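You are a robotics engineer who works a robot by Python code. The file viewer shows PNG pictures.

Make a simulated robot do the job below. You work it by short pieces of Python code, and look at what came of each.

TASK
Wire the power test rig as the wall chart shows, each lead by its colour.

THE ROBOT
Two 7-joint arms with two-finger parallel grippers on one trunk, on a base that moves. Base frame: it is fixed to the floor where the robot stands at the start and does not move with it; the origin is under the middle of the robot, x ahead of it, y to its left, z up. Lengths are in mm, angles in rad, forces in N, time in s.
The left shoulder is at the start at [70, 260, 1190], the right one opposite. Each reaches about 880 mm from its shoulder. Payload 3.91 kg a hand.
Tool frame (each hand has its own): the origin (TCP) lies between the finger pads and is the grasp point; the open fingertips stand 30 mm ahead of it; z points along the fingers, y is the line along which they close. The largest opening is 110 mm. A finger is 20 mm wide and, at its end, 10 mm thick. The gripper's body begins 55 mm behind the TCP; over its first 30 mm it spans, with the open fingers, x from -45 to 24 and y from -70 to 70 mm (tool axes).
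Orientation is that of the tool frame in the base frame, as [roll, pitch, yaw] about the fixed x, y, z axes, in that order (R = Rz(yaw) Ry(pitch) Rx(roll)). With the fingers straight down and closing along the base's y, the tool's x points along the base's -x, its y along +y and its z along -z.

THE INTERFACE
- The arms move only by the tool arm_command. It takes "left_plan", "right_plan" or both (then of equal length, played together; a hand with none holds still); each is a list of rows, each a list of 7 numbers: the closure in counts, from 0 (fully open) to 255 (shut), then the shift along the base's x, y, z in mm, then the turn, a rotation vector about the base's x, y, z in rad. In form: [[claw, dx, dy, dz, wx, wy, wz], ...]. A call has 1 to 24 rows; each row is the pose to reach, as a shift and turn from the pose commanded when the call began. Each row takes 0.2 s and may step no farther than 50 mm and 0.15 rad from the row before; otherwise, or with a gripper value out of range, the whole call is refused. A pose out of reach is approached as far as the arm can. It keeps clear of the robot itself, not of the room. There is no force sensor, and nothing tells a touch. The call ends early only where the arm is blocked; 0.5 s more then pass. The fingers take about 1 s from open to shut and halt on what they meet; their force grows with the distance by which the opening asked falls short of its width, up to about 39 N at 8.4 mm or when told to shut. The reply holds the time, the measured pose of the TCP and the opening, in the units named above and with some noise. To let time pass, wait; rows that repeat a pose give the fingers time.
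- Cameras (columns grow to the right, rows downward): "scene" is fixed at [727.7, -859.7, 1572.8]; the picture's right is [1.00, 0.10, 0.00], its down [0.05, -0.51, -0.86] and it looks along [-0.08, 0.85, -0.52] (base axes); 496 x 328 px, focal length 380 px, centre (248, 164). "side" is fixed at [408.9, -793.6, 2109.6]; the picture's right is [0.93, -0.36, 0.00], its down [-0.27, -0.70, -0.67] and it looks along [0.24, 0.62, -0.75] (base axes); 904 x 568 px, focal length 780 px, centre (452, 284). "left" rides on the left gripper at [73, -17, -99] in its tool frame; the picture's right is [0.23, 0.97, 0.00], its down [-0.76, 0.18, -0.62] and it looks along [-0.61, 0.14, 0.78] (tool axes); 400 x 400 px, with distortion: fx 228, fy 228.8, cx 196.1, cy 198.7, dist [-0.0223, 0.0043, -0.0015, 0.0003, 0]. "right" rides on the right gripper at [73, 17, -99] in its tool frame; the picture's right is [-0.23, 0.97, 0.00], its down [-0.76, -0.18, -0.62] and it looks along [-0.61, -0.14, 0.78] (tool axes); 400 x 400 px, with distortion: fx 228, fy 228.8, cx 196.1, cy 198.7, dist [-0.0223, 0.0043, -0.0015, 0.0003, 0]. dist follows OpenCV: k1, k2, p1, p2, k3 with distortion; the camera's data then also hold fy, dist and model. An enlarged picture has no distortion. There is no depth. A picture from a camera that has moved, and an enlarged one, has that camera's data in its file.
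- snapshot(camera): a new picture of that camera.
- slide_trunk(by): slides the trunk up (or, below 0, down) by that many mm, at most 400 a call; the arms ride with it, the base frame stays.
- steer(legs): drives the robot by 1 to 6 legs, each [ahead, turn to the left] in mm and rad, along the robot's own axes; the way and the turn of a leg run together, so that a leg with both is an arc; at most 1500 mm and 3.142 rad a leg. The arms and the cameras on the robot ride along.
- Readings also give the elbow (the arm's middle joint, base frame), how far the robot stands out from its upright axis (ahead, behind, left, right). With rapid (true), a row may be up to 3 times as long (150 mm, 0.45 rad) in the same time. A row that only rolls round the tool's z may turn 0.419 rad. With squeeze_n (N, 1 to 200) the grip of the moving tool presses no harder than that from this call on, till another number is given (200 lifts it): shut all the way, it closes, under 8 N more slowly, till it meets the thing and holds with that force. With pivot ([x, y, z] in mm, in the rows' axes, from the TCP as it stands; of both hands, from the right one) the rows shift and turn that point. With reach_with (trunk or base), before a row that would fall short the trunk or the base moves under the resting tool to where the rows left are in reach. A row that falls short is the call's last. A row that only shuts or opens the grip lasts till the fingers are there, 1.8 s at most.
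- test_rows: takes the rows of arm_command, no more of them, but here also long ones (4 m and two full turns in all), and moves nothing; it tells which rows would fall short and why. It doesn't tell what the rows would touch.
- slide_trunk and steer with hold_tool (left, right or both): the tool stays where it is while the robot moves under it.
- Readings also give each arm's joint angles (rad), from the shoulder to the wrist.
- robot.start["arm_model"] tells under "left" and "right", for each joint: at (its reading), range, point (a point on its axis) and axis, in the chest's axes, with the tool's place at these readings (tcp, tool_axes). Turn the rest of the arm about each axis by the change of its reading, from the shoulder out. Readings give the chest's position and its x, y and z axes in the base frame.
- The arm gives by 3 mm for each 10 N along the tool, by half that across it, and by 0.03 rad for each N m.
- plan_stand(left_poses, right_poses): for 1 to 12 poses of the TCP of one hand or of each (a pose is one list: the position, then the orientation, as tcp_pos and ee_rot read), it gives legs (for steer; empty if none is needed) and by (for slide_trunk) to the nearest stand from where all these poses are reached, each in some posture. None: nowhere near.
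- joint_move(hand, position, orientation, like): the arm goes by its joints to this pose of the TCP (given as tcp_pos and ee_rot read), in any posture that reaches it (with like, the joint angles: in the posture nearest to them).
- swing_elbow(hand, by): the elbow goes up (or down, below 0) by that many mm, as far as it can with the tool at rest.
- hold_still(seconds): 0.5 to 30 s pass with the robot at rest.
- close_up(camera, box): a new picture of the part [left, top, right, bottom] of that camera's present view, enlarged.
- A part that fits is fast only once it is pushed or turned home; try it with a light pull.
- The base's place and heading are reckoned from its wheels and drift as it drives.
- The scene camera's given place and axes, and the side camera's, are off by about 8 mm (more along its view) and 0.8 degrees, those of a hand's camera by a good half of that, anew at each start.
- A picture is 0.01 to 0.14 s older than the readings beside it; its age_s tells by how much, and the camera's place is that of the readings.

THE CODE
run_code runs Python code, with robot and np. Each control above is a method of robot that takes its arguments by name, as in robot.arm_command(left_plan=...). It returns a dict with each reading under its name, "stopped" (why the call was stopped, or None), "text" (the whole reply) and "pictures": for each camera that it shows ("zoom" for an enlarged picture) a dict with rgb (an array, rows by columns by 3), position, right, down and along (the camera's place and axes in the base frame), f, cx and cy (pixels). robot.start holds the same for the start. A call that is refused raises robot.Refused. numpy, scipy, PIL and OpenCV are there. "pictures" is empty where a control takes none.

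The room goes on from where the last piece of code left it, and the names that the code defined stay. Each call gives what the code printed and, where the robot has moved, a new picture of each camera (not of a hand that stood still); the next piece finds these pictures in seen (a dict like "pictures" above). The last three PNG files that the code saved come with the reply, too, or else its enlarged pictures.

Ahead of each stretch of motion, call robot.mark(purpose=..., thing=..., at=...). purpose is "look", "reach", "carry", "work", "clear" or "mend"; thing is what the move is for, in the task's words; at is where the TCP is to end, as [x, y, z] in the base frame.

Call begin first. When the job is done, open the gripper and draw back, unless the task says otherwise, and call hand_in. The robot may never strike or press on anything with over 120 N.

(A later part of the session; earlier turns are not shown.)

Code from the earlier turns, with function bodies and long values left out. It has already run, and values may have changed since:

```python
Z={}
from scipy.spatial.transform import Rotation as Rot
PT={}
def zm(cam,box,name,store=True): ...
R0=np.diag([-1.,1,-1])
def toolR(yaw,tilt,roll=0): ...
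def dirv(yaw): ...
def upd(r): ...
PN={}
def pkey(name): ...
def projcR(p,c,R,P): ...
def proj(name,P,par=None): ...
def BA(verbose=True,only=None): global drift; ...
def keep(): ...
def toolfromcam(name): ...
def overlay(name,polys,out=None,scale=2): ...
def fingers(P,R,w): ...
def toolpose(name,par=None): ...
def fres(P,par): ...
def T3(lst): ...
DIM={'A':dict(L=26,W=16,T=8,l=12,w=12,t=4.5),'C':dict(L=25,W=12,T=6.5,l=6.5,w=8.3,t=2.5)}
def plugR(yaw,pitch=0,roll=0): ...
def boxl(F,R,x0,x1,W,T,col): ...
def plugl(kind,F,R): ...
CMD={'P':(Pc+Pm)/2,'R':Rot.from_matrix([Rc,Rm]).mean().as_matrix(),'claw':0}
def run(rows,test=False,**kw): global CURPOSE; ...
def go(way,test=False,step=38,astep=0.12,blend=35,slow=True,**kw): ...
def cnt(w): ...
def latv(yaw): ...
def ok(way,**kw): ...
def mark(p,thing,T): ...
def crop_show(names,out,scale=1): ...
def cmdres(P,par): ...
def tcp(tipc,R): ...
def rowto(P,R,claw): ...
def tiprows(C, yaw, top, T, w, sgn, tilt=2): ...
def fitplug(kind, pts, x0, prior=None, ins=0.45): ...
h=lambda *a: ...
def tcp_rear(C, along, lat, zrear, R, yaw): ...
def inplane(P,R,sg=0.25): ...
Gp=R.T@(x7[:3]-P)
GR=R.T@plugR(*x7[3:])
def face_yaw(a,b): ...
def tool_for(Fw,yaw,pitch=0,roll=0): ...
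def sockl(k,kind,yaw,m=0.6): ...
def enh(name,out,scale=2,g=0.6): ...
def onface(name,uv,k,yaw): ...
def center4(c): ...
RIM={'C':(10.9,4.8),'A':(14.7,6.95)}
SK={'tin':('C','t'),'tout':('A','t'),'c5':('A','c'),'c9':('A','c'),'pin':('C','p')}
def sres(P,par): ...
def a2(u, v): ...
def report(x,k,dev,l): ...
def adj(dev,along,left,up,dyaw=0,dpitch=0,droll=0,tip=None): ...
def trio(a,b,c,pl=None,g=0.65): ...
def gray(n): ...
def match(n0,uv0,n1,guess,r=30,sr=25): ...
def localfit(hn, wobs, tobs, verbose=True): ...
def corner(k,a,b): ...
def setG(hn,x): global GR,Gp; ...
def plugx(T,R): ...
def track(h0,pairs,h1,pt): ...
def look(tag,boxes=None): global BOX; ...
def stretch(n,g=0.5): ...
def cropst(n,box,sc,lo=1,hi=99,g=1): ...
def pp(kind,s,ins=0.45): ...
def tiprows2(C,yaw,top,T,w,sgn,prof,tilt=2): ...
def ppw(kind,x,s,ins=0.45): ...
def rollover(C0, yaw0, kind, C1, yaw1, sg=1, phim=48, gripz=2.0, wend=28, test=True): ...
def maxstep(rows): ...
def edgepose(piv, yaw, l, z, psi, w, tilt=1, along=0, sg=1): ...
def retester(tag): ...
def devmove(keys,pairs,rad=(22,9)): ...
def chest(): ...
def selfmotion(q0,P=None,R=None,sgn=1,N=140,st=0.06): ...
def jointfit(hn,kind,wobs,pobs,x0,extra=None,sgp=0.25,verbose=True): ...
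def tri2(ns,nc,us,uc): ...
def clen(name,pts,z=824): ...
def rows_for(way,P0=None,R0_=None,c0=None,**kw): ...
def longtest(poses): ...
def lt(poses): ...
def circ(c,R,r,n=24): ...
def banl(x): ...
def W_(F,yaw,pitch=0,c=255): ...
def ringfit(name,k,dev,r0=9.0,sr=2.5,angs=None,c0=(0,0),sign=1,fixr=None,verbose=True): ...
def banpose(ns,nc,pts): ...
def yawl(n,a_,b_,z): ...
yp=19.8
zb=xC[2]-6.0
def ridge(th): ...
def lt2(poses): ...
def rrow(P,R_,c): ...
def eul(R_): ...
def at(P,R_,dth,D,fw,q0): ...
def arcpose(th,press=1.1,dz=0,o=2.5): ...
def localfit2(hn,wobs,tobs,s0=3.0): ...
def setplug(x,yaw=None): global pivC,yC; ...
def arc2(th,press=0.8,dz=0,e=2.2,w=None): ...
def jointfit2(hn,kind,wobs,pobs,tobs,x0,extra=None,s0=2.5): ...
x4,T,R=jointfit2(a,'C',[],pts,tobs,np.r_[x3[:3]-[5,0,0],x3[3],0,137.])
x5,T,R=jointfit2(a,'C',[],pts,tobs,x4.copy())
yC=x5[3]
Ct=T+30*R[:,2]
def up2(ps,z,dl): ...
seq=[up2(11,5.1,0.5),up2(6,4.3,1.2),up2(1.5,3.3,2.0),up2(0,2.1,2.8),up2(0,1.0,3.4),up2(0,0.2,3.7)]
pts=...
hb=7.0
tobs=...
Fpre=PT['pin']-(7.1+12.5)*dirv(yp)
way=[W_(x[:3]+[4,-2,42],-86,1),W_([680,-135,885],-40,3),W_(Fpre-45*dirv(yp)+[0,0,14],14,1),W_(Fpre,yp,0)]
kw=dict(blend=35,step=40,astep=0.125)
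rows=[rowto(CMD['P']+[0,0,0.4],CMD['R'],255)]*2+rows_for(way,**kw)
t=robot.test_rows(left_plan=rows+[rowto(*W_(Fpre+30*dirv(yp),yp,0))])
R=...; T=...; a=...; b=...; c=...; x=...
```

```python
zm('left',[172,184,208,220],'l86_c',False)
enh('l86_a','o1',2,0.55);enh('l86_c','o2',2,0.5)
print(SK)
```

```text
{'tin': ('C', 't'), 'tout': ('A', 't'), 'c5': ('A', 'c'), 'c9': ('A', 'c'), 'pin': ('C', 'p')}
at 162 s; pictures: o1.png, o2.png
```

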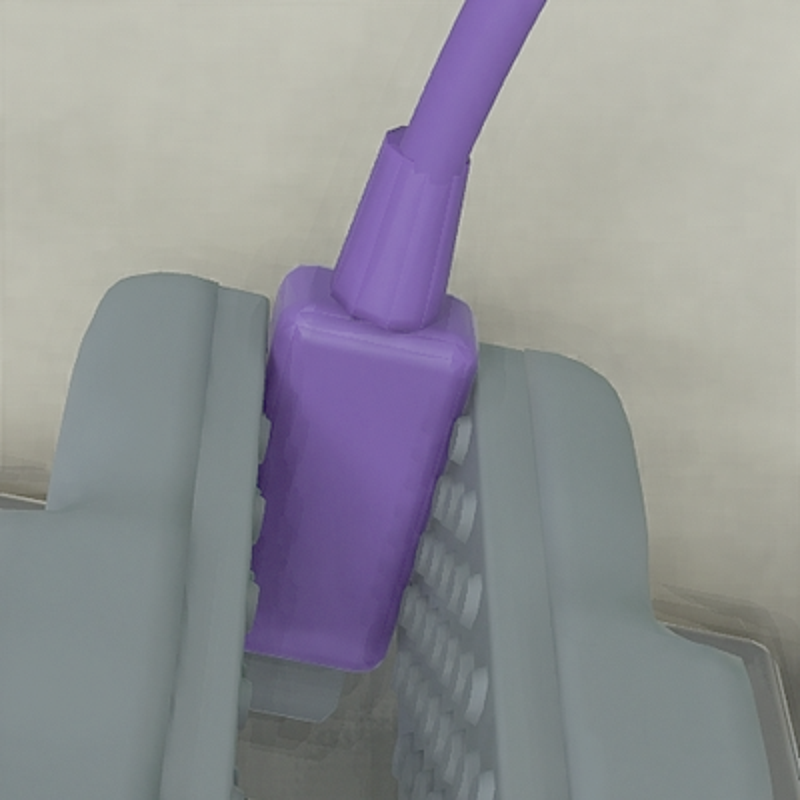

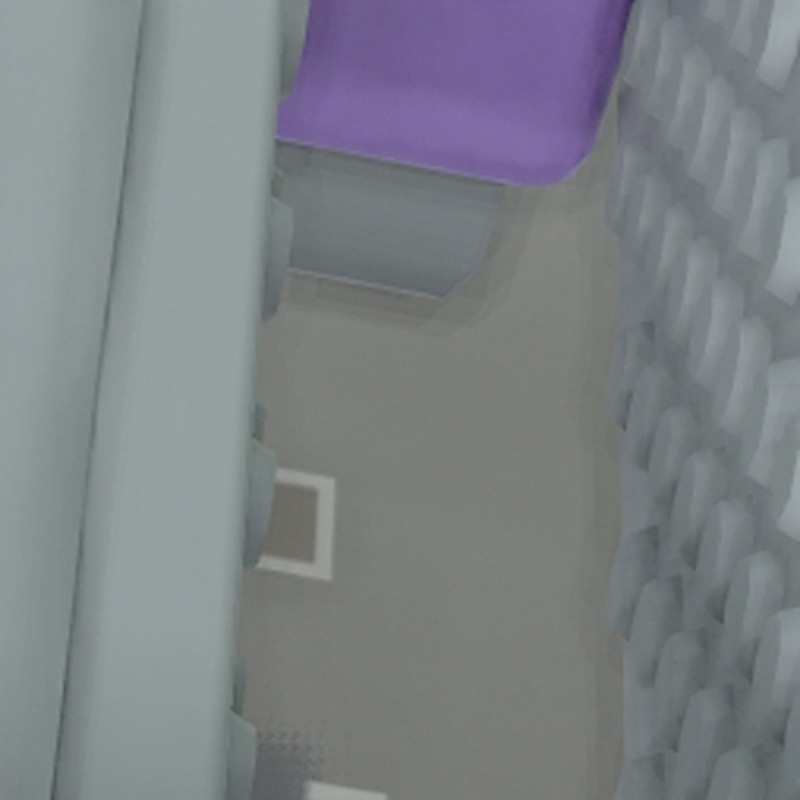

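```python
wobs=[('l86_c',corner('pin',1,-1),h(336,478),1.5),('l86_c',corner('pin',1,1),h(332,581),1.5)]
pobs=[('l86_c',[7.1,3.3,0.3],h(444,297),3),('l86_c',[0.1,4.15,1.25],h(520,130),30),('l86_c',(0,1,1),h(560,180),3),
('l86_a',(-1,-1,1),h(277,318),3),('l86_a',(-1,1,1),h(473,356),3),('l86_a',(-1,-1,-1),h(291,268),3),('l86_a',(-1,1,-1),h(466,299),3),('l86_a',[-35,0,0],h(427,148),3),
(b,(-1,1,1),np.array([277,405]),3),(b,(-1,-1,-1),np.array([332,486]),3),(b,[-35,0,0],np.array([245,490]),3),
(c,(-1,1,1),h(144,282),2),(c,(-1,-1,-1),h(196,421),2),(c,[-35,0,0],h(50,372),2),(c,[7.1,-3.3,0],h(532,313),2)]
Gp0=Gp.copy()
x,T,R=jointfit2('l86_c','C',wobs,pobs,[],x,extra=lambda x,T,R:np.r_[inplane(T,R)(x),(R.T@(x[:3]-T)-Gp0)/0.7,x[5]/1.5],s0=4)
report(x,'pin','p',7.1);print(Gp,R.T@(x[:3]-T))
for s_ in[(1,1),(1,-1),(-1,-1),(-1,1)]: print(s_,proj(c,corner('pin',*s_))*2)
pl=plugl('C',x[:3],plugR(*x[3:]))+[([corner('pin',*s) for s in[(1,1),(1,-1),(-1,-1),(-1,1),(1,1)]],(255,0,255))]
trio('l86_c',b,c,pl,g=0.55)
```

```text
local [ 1.36  4.86 -1.31] bias [ 1.59  6.42 -1.45] x [ 869.22 -120.    857.85   19.59    0.16    0.  ] sd [0.17 0.17 0.28 0.31 0.53 1.14] res [ 0.1  0.1 -0.2 -0.6 -0.7  0.3 -0.   0.3  1.4 -0.2  1.5 -0.  -0.5 -0.1 -0.4 -0.1  0.1  1.  -1.   0.7 -0.1  0.  -0.1  0.1  0.6 -0.1  0.1 -0.9 -1.7
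  1.2 -0.1  0.4  0.6  0.5 -0.1 -0.4  0.1 -0.3 -0.5  0. ]
tip rel socket: along -9.96 left 3.46 up -0.43 | dyaw -0.21 pitch 0.16 roll 0.00
[-12.48   0.15  27.3 ] [-12.39  -0.04  26.95]
(1, 1) [621.11 225.93]
(1, -1) [614.31 267.54]
(-1, -1) [669.88 359.3 ]
(-1, 1) [676.87 317.53]
at 162 s; pictures: o1.png, o2.png, o3.png
```

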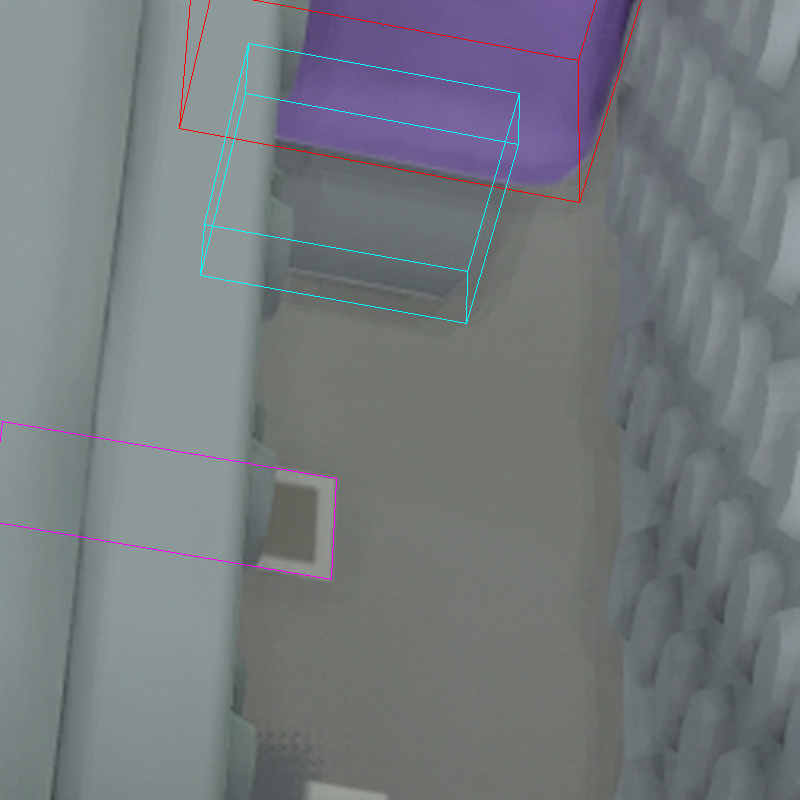

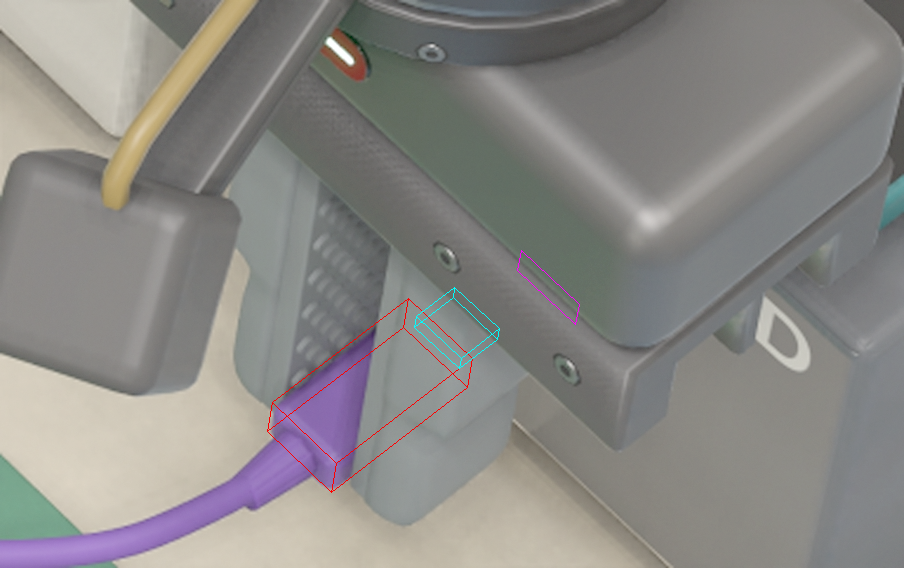

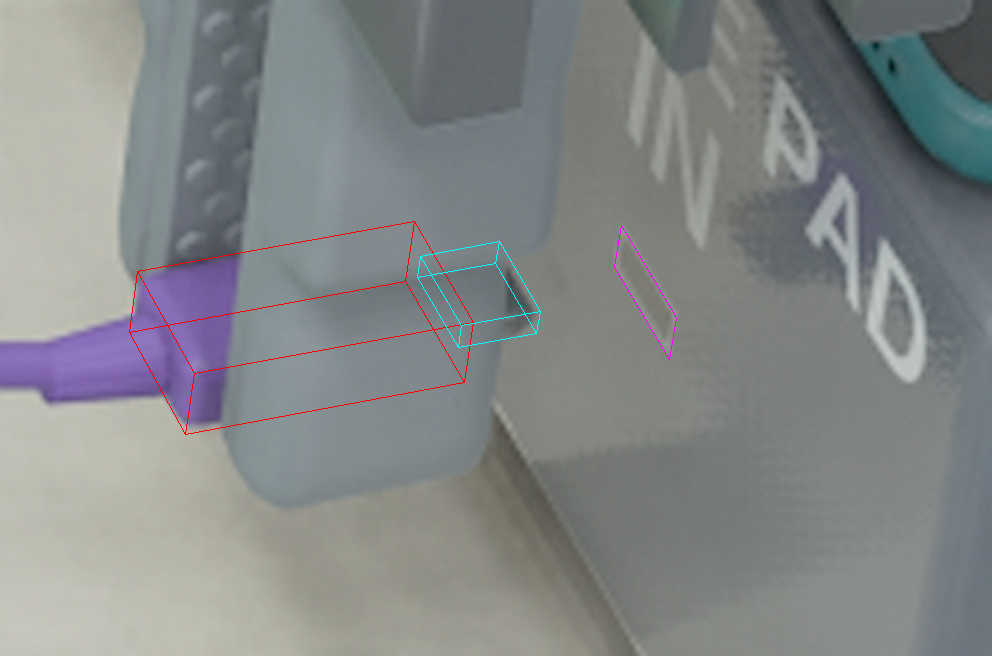

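```python
import inspect
setG('l86_c',x); tip=ppw('C',x,[7.1,0,0])
P,R=adj('p',7.4,-3.45,0.4,0.2,0,0,tip)
mark('carry','purple lead small plug to phone pad IN',P)
Pm,Rm=adj('p',3.0,-3.0,0.4,0.2,0,0,tip)
r=run([rowto(Pm,Rm,255),rowto(P,R,255)])
a,b,c=look('87',[[172,184,208,220],[520,390,584,430],[314,250,346,271]])
trio(a,b,c)
```

```text
p86 rows 2 stopped None t 163.0 cmd [ 863.64 -131.84  886.35] err [ 2.46 -0.56 -1.35] [-7.77  1.19 -0.07] w 11.2 q [1.154, 0.258, -1.655, 0.92, -1.178, -0.223, 2.724] chest [258.8, -226.9, 1399.8]
at 163 s; pictures: scene, left, side, o1.png, o2.png, o3.png
```

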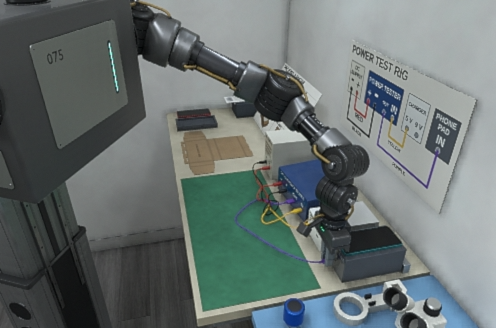

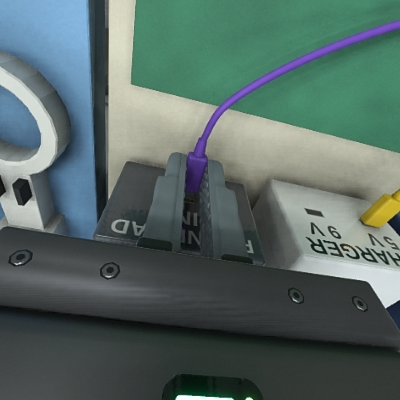

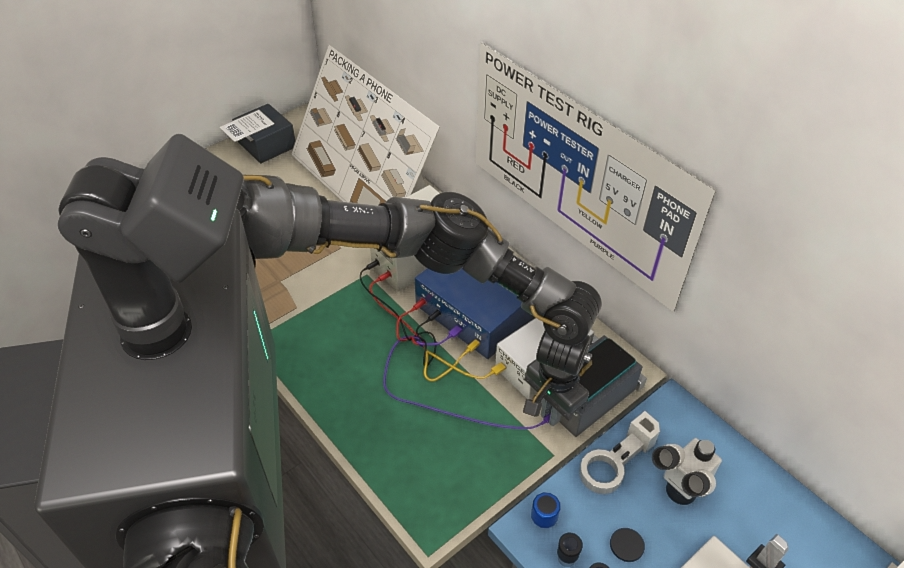

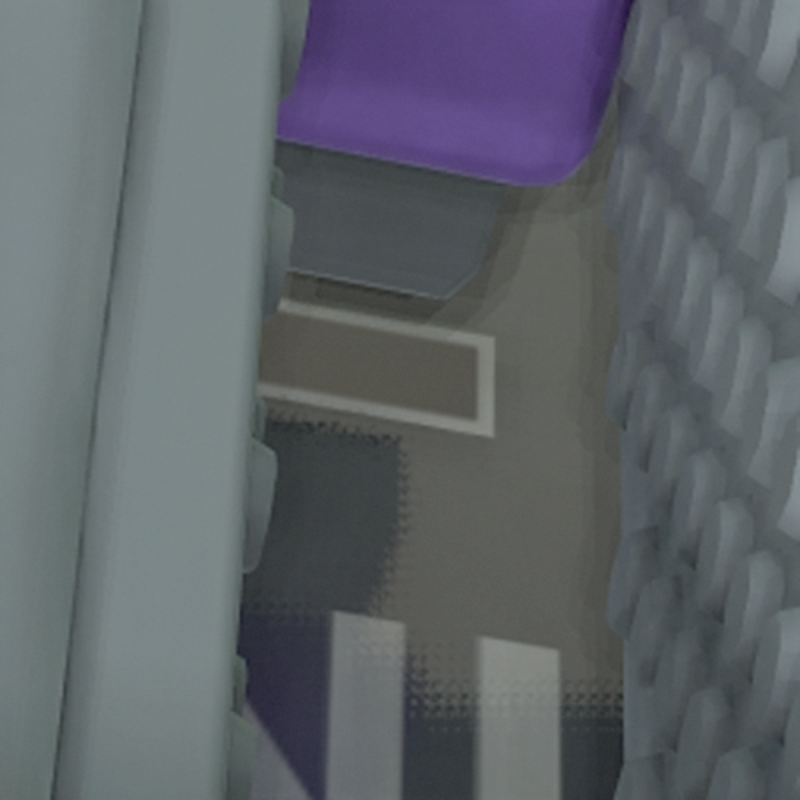

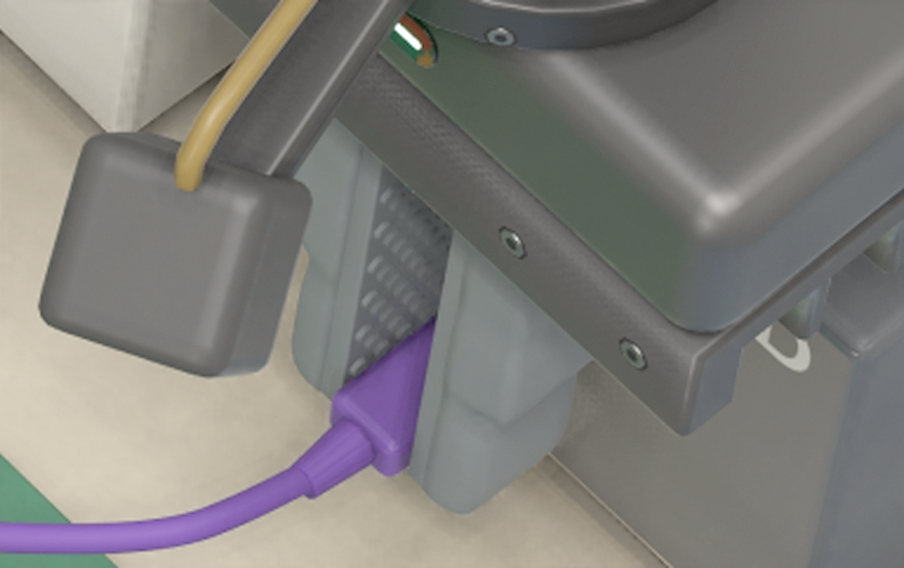

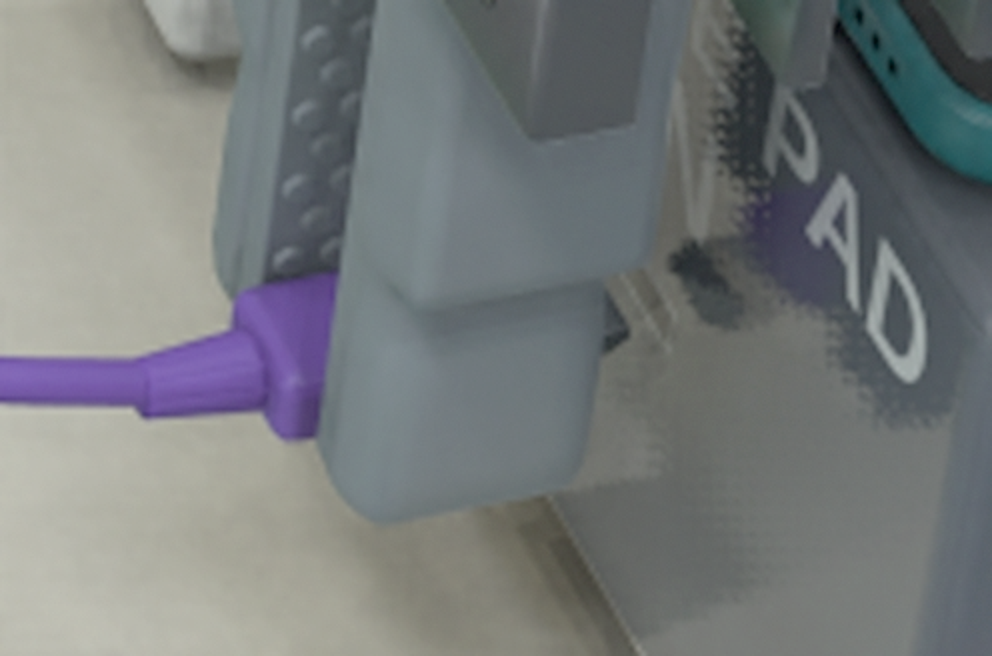

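```python
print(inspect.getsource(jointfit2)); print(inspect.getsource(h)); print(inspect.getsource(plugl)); print(RIM, DIM['C'])
wobs=[(a,corner('pin',1,-1),h(495,338),0.7),(a,corner('pin',1,1),h(494,437),0.7)]
tobs=track('l86_c',[('s86_g',b,40,1.5),('c86_g',c,30,1.5)],a,pp('C',[-26,0,0]))
T,R_=localfit2(a,wobs,tobs,4)
x87=plugx(a); report(x87,'pin','p',7.1)
```

```text
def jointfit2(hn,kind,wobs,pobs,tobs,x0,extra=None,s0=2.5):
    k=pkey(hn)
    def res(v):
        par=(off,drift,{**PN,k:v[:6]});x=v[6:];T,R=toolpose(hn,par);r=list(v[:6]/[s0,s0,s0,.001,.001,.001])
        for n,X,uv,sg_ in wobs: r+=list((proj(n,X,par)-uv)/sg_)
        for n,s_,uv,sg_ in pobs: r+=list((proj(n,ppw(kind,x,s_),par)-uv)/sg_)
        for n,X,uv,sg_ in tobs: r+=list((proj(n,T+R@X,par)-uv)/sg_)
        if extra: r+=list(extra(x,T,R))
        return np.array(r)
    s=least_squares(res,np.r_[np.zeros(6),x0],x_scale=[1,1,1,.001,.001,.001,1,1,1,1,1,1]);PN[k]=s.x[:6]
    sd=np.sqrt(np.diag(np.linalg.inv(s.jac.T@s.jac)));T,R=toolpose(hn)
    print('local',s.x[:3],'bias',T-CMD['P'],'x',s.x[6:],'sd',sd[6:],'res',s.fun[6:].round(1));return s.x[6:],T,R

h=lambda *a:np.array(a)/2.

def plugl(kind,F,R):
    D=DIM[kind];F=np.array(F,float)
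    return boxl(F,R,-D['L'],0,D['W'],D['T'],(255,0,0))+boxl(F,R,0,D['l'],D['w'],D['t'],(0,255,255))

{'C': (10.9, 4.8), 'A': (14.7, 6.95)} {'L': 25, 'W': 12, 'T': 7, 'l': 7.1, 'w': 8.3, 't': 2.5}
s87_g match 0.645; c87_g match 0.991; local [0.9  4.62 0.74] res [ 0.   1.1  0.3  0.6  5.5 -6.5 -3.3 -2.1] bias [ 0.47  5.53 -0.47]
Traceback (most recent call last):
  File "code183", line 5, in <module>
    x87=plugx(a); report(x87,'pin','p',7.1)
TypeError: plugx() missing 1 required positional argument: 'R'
at 163 s; pictures: none, as the robot has not moved
```

```python
for n in ['s86_g','c86_g','l86_c']: print(n, np.array(Z[n]['rgb']).shape, Z[n]['f'])
print(Z[b]['f'],Z[c]['f'])
pl=plugl('C',x[:3],plugR(*x[3:]))
trio('l86_c','s86_g','c86_g',pl)
```

```text
s86_g (568, 904, 3) 11021.5
c86_g (328, 496, 3) 5892.4
l86_c (400, 400, 3) 2534.3
11021.5 5892.4
at 163 s; pictures: o1.png, o2.png, o3.png
```

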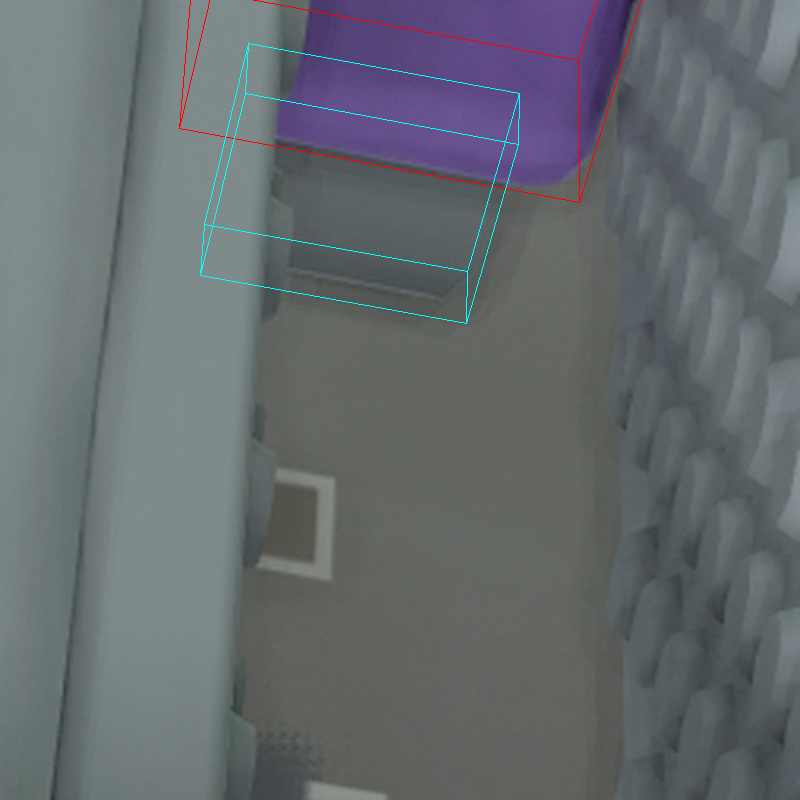

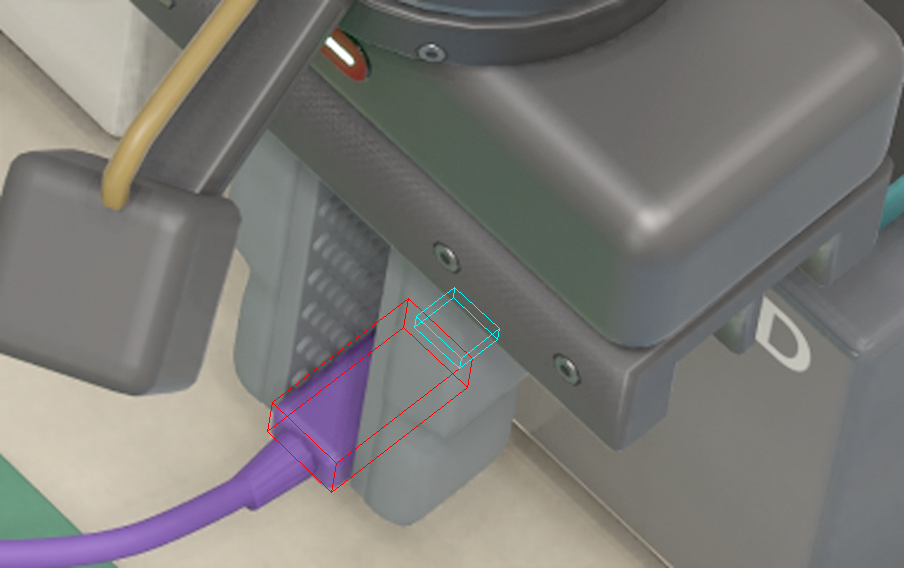

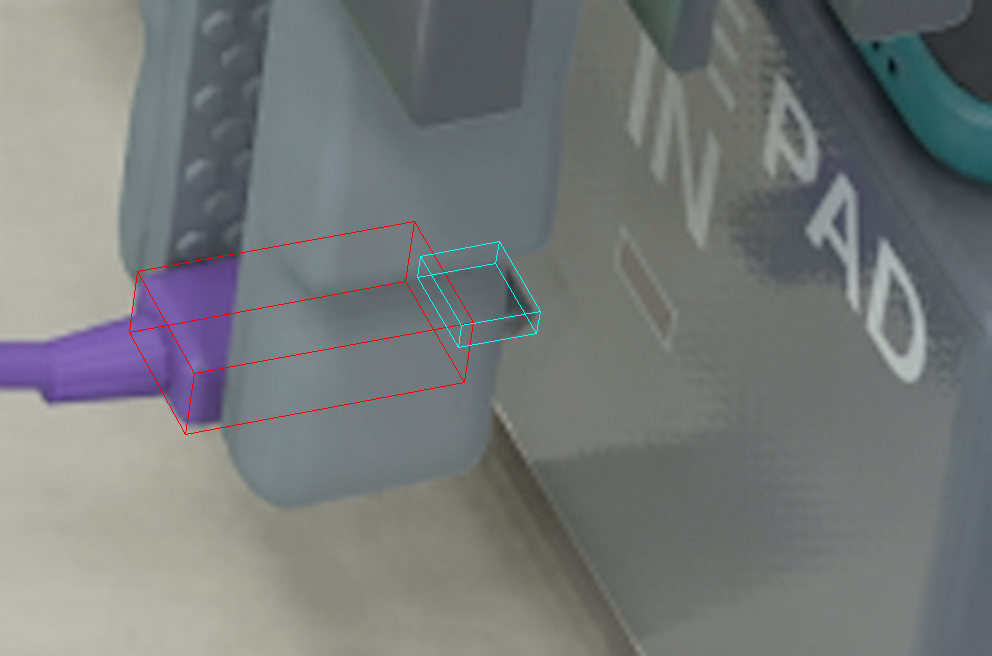

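```python
pt=pp('C',[-26,0,0]);T0,R0_=toolpose('l86_c');T1,R1_=toolpose(a);tobs=[]
for n0,n1,rr in (('s86_g',b,35),('c86_g',c,28)):
    u0=proj(n0,T0+R0_@pt);uv,q=match(n0,u0,n1,proj(n1,T1+R1_@pt),rr,45);print(u0,uv,q);tobs.append((n1,pt,uv,1.5))
T,R_=localfit2(a,wobs,tobs,4)
x87=plugx(T,R_); report(x87,'pin','p',7.1)
cs=[corner('pin',*s) for s in((1,1),(1,-1),(-1,-1),(-1,1),(1,1))]
trio(a,b,c,plugl('C',x87[:3],plugR(*x87[3:]))+[(cs,(255,255,0))])
```

```text
[296.22 451.71] [354.45 440.06] 0.9908311367034912
[ 75.27 177.44] [123.43 185.08] 0.9937294125556946
local [ 1.96  5.32 -0.46] res [-0.1 -0.1  0.2  0.1 -0.  -0.1 -0.1  0. ] bias [ 1.46  6.17 -1.74]
tip rel socket: along -2.96 left -0.23 up -0.48 | dyaw -0.20 pitch -0.28 roll 0.07
at 163 s; pictures: o1.png, o2.png, o3.png
```

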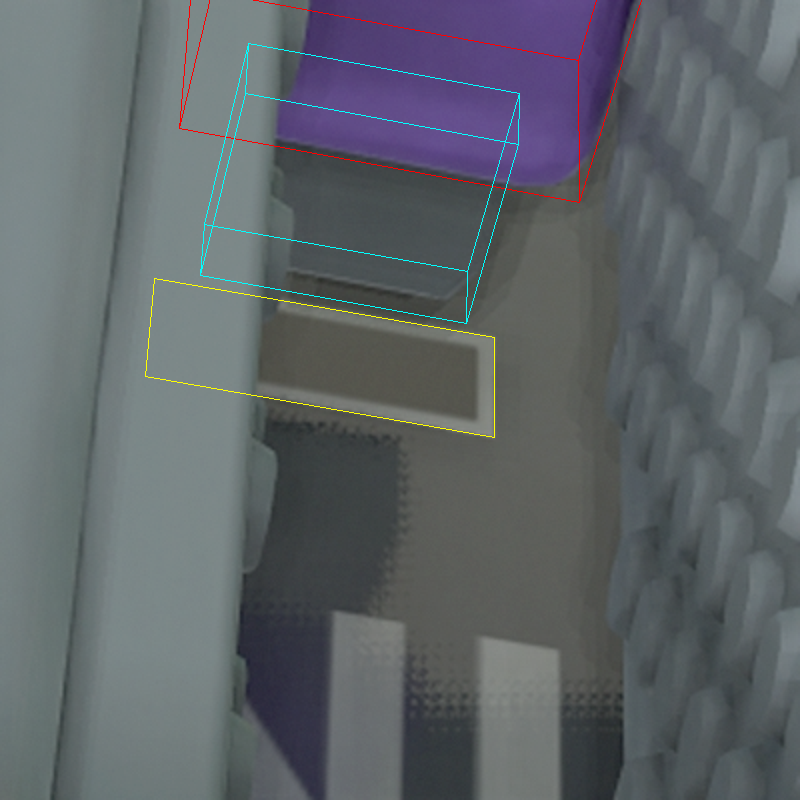

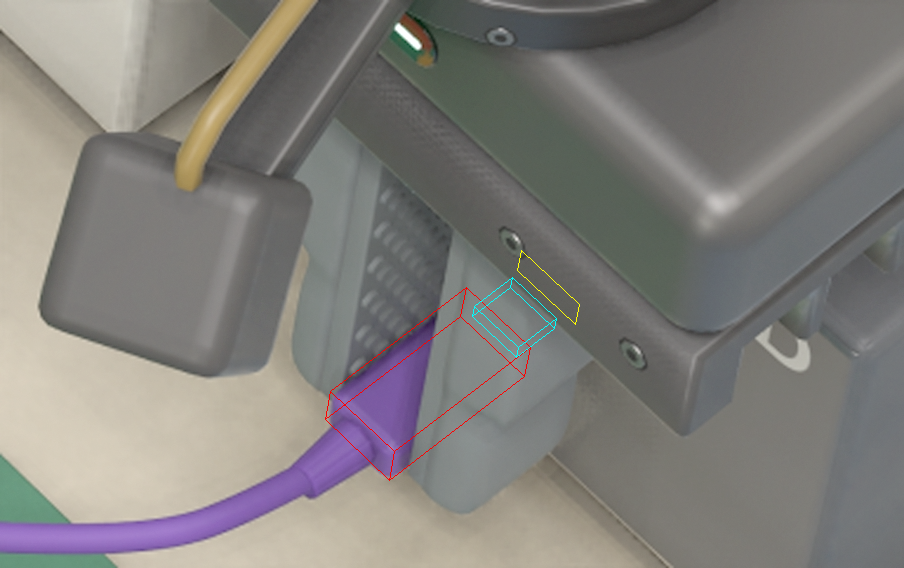

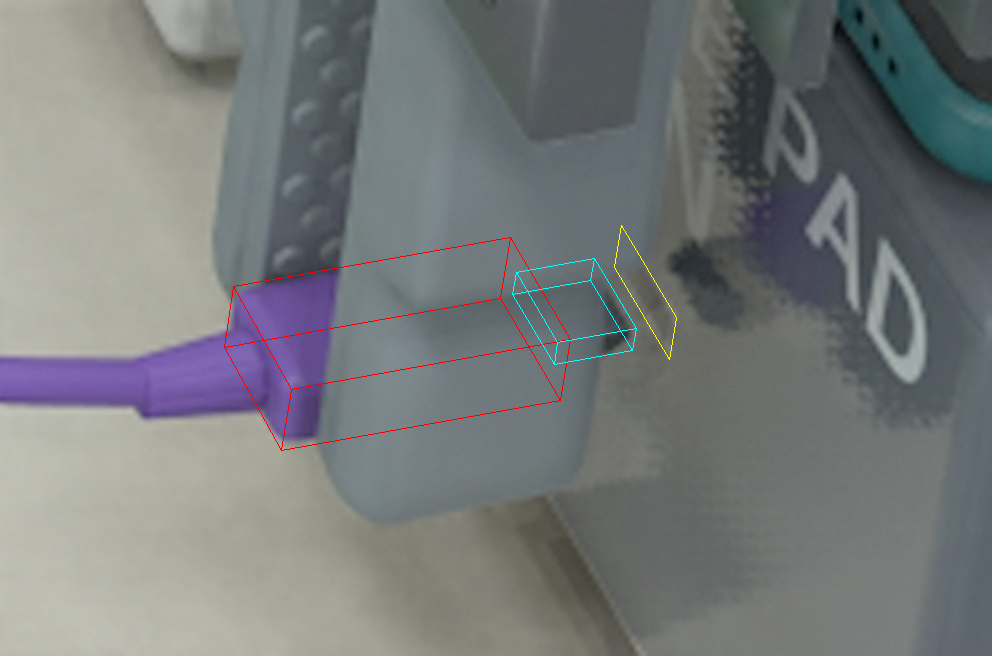

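```python
print(Gp)
tip=ppw('C',x87,[7.1,0,0])
P1,R1=adj('p',1.5,0.2,0.5,0.1,0.2,0,tip)
P2,R2=adj('p',4.5,0.2,0.5,0.1,0.2,0,tip)
P3,R3=adj('p',7.5,0.2,0.5,0.1,0.2,0,tip)
mark('work','purple lead small plug into phone pad IN',P3)
r=run([rowto(P1,R1,255),rowto(P2,R2,255),rowto(P3,R3,255)])
def st(tag,prev,w=None):
    a,b,c=look(tag)
    T0,R0_=toolpose(prev[0]);PN[pkey(a)]=PN[pkey(prev[0])].copy();T1,R1_=toolpose(a);tobs=[]
    for n0,n1,rr in ((prev[1],b,35),(prev[2],c,28)):
        u0=proj(n0,T0+R0_@pt);uv,q=match(n0,u0,n1,proj(n1,T1+R1_@pt),rr,45);print(u0,uv,q);tobs.append((n1,pt,uv,1.5))
    T,R_=localfit2(a,[],tobs,4)
    xx=plugx(T,R_); report(xx,'pin','p',7.1)
    trio(a,b,c)
    return (a,b,c),tobs,xx
n87=(a,b,c)
n88,tobs,x88=st('88',n87)
```

```text
[-12.39  -0.04  26.95]
p87 rows 3 stopped None t 164.0 cmd [ 870.56 -129.18  886.77] err [-1.06 -1.12 -1.27] [-10.25   5.04   5.16] w 11.2 q [1.155, 0.255, -1.655, 0.892, -1.173, -0.213, 2.71] chest [257.0, -228.4, 1399.8]
[354.42 439.98] [377.59 417.03] 0.9789673686027527
[123.24 185.08] [148.2  176.87] 0.9848632216453552
local [ 2.27  4.85 -0.61] res [ 0.1  0.1 -0.1 -0.1] bias [-1.4  5.5 -1.6]
tip rel socket: along 1.56 left 0.34 up 0.10 | dyaw 0.26 pitch -0.22 roll -0.11
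at 164 s; pictures: scene, left, side, o1.png, o2.png, o3.png
```

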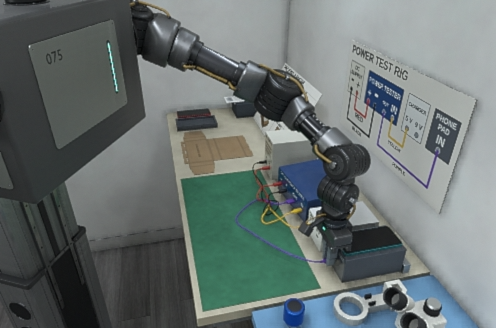

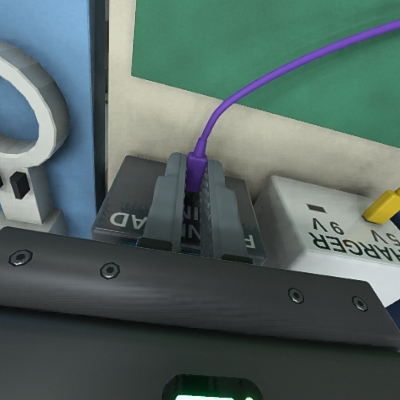

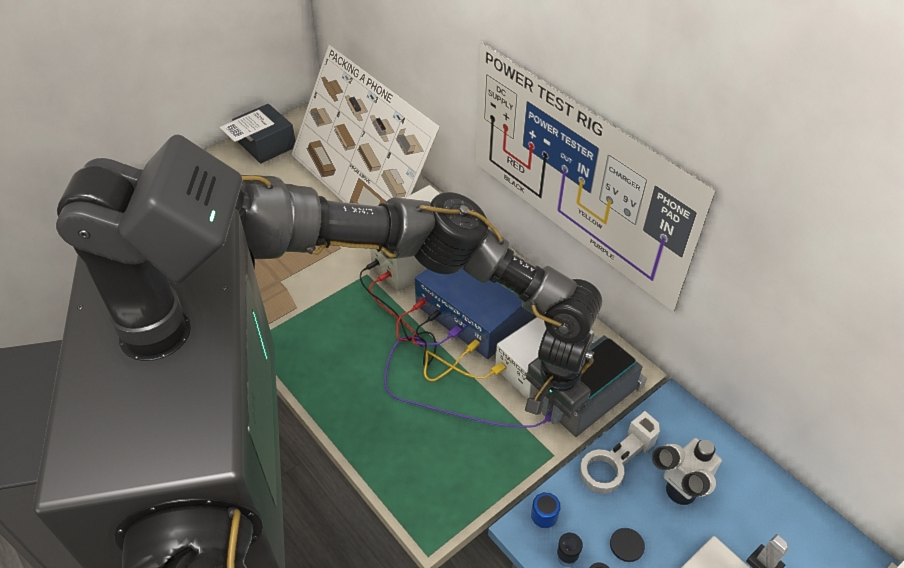

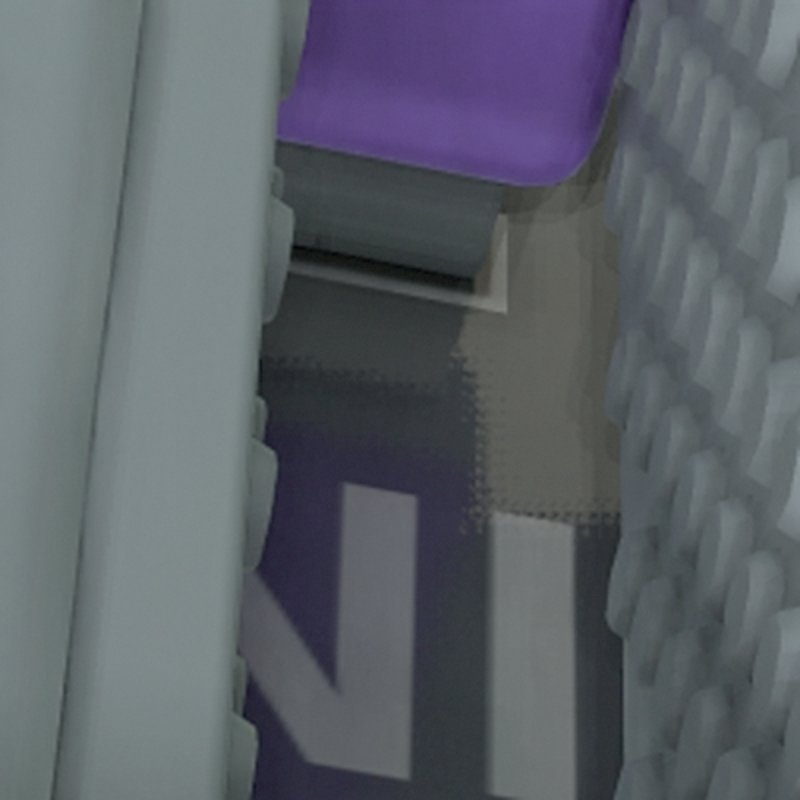

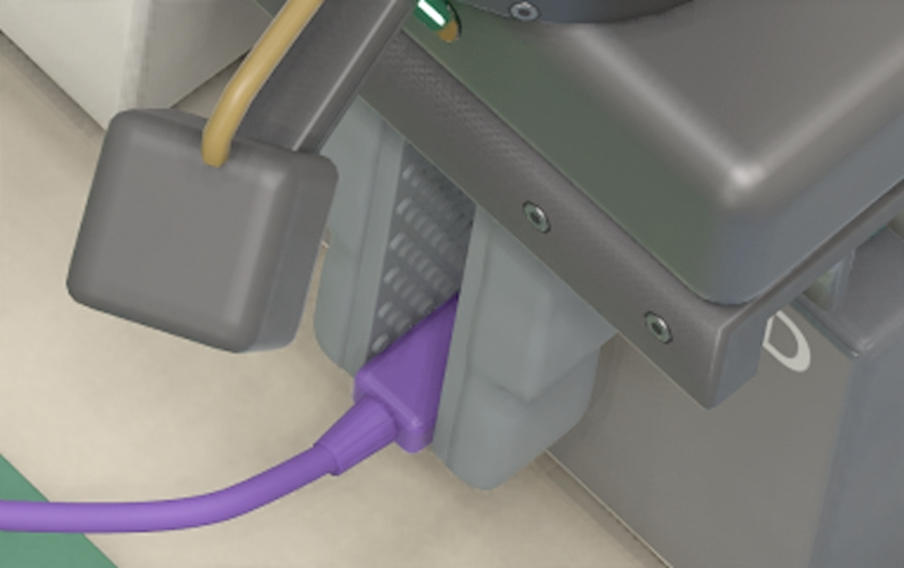

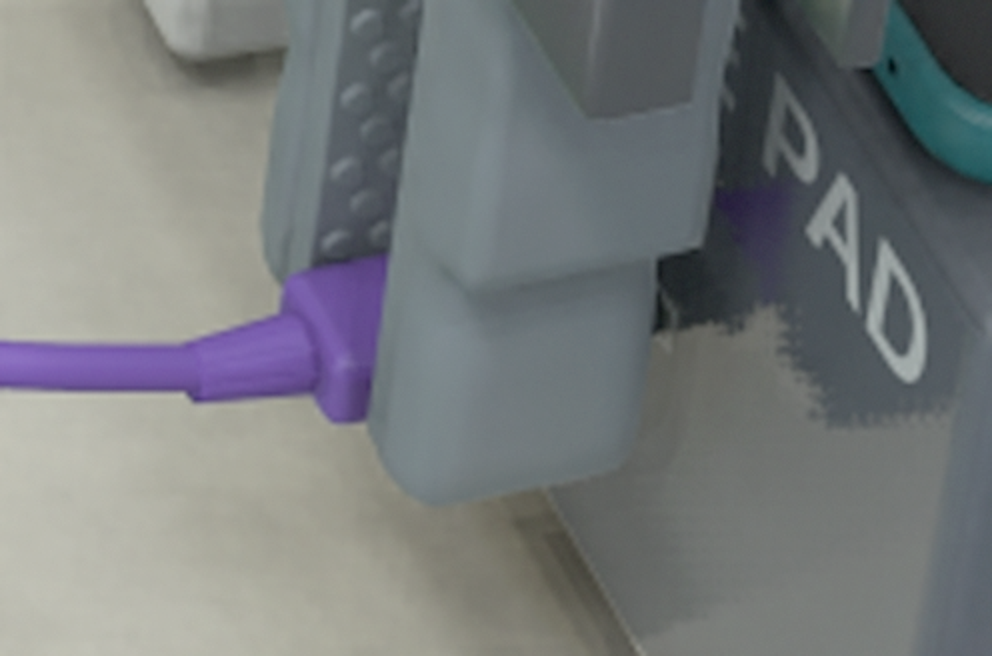

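```python
ws=[adj('p',d,-0.15,0) for d in (2.7,5.4,8.0)]
mark('work','purple lead small plug into phone pad IN',ws[-1][0])
r=run([rowto(P_,R__,255) for P_,R__ in ws])
n89,tobs,x89=st('89',n88)
```

```text
p88 rows 3 stopped None t 165.0 cmd [ 878.14 -126.61  886.77] err [-3.94 -1.49 -1.37] [-12.27  10.69   4.18] w 11.2 q [1.159, 0.243, -1.656, 0.85, -1.173, -0.19, 2.681] chest [257.3, -228.5, 1399.8]
[377.77 417.16] [406.17 394.79] 0.9836992025375366
[148.01 176.73] [177.33 170.66] 0.9837863445281982
local [ 0.49  3.95 -0.62] res [ 0.2  0.  -0.2 -0. ] bias [-3.87  4.58 -1.45]
tip rel socket: along 6.72 left 0.14 up 0.10 | dyaw 0.06 pitch -0.67 roll -0.01
at 165 s; pictures: scene, left, side, o1.png, o2.png, o3.png
```

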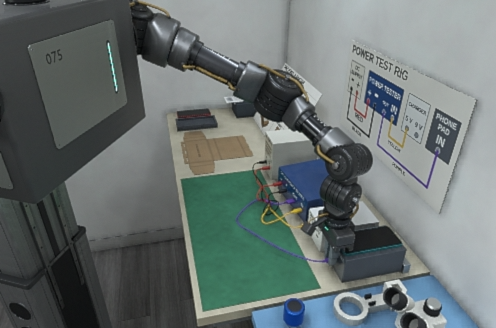

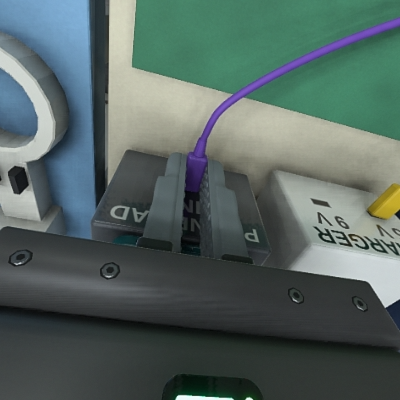

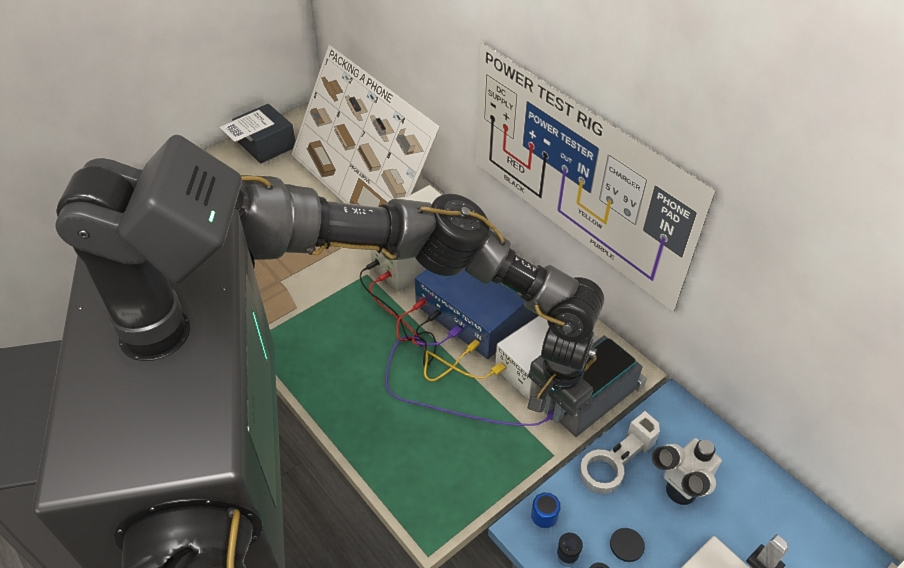

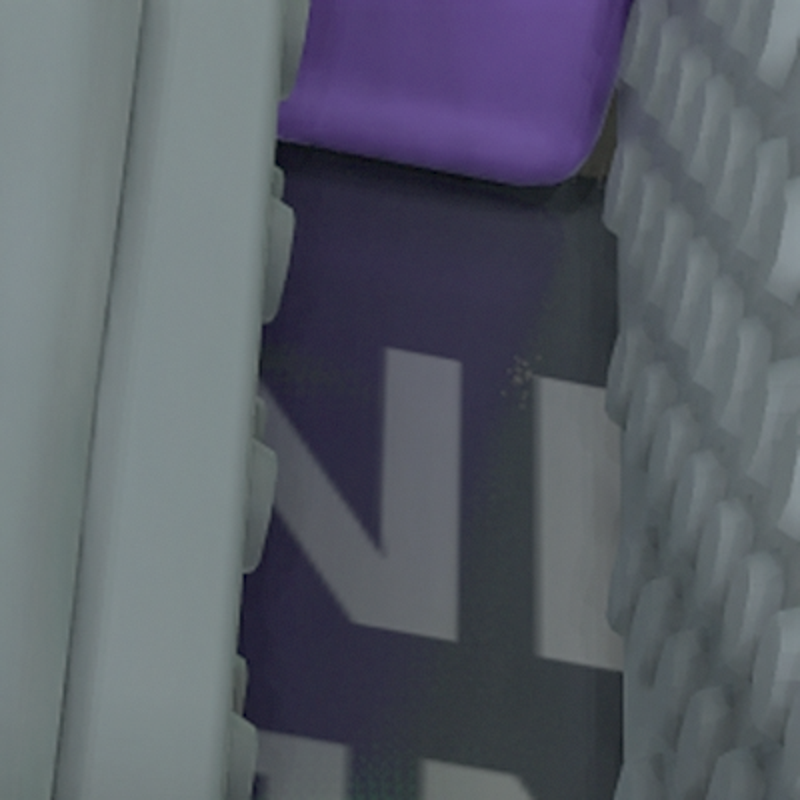

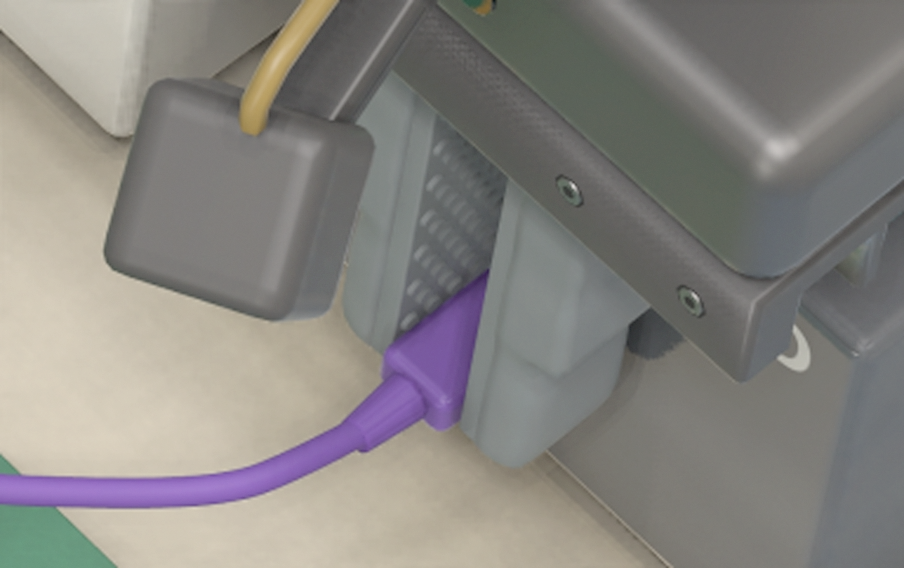

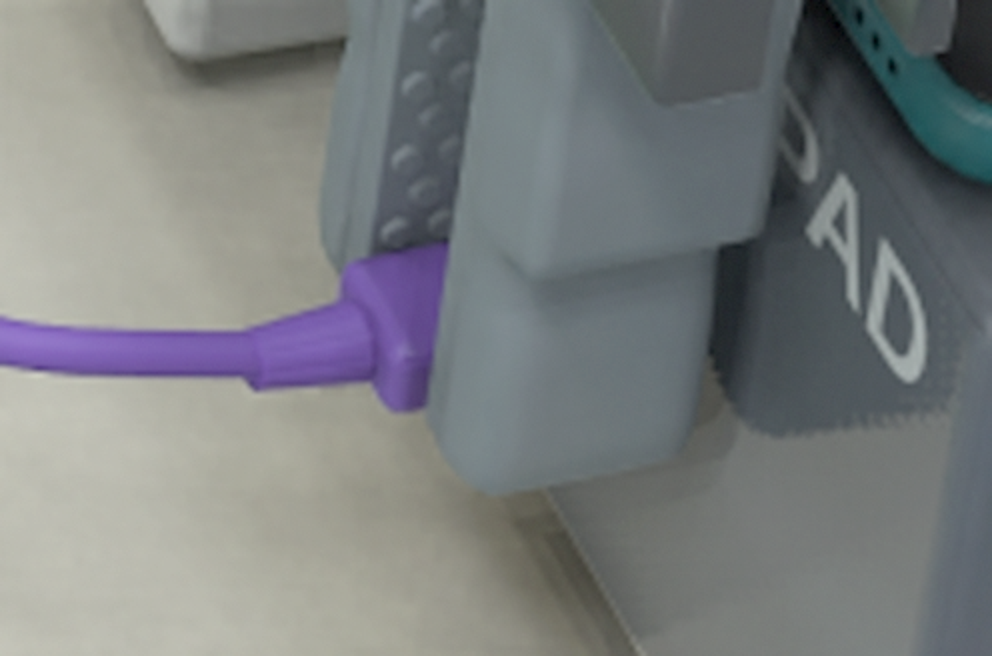

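```python
P_,R__=adj('p',1.7,0,0)
mark('work','purple lead small plug into phone pad IN',P_)
r=run([rowto(P_,R__,255)])
n90,tobs,x90=st('90',n89)
for n0,n1,uv in((n89[2],n90[2],(440,145)),(n89[1],n90[1],(850,352)),(n89[0],n90[0],(200,180))):
    print(match(n0,np.array(uv,float),n1,np.array(uv,float),25,20),uv)
```

```text
p89 rows 1 stopped None t 165.4 cmd [ 879.73 -126.04  886.77] err [-5.43 -1.96 -1.37] [-12.52   8.5    0.15] w 11.2 q [1.159, 0.237, -1.658, 0.838, -1.171, -0.185, 2.674] chest [256.1, -228.8, 1400.6]
[406.4 394.8] [407.32 393.99] 0.989493191242218
[177.07 170.63] [177.94 170.49] 0.9961945414543152
local [ 0.64  3.86 -0.51] res [ 0.   0.1 -0.  -0.1] bias [-5.33  4.   -1.36]
tip rel socket: along 6.84 left 0.08 up 0.18 | dyaw 0.04 pitch -0.68 roll -0.01
(array([440.01, 144.98]), 0.9993309378623962) (440, 145)
(array([849.99, 351.99]), 0.9904345870018005) (850, 352)
(array([200.93, 177.16]), 0.9973182082176208) (200, 180)
at 165 s; pictures: scene, side, o1.png, o2.png, o3.png
```

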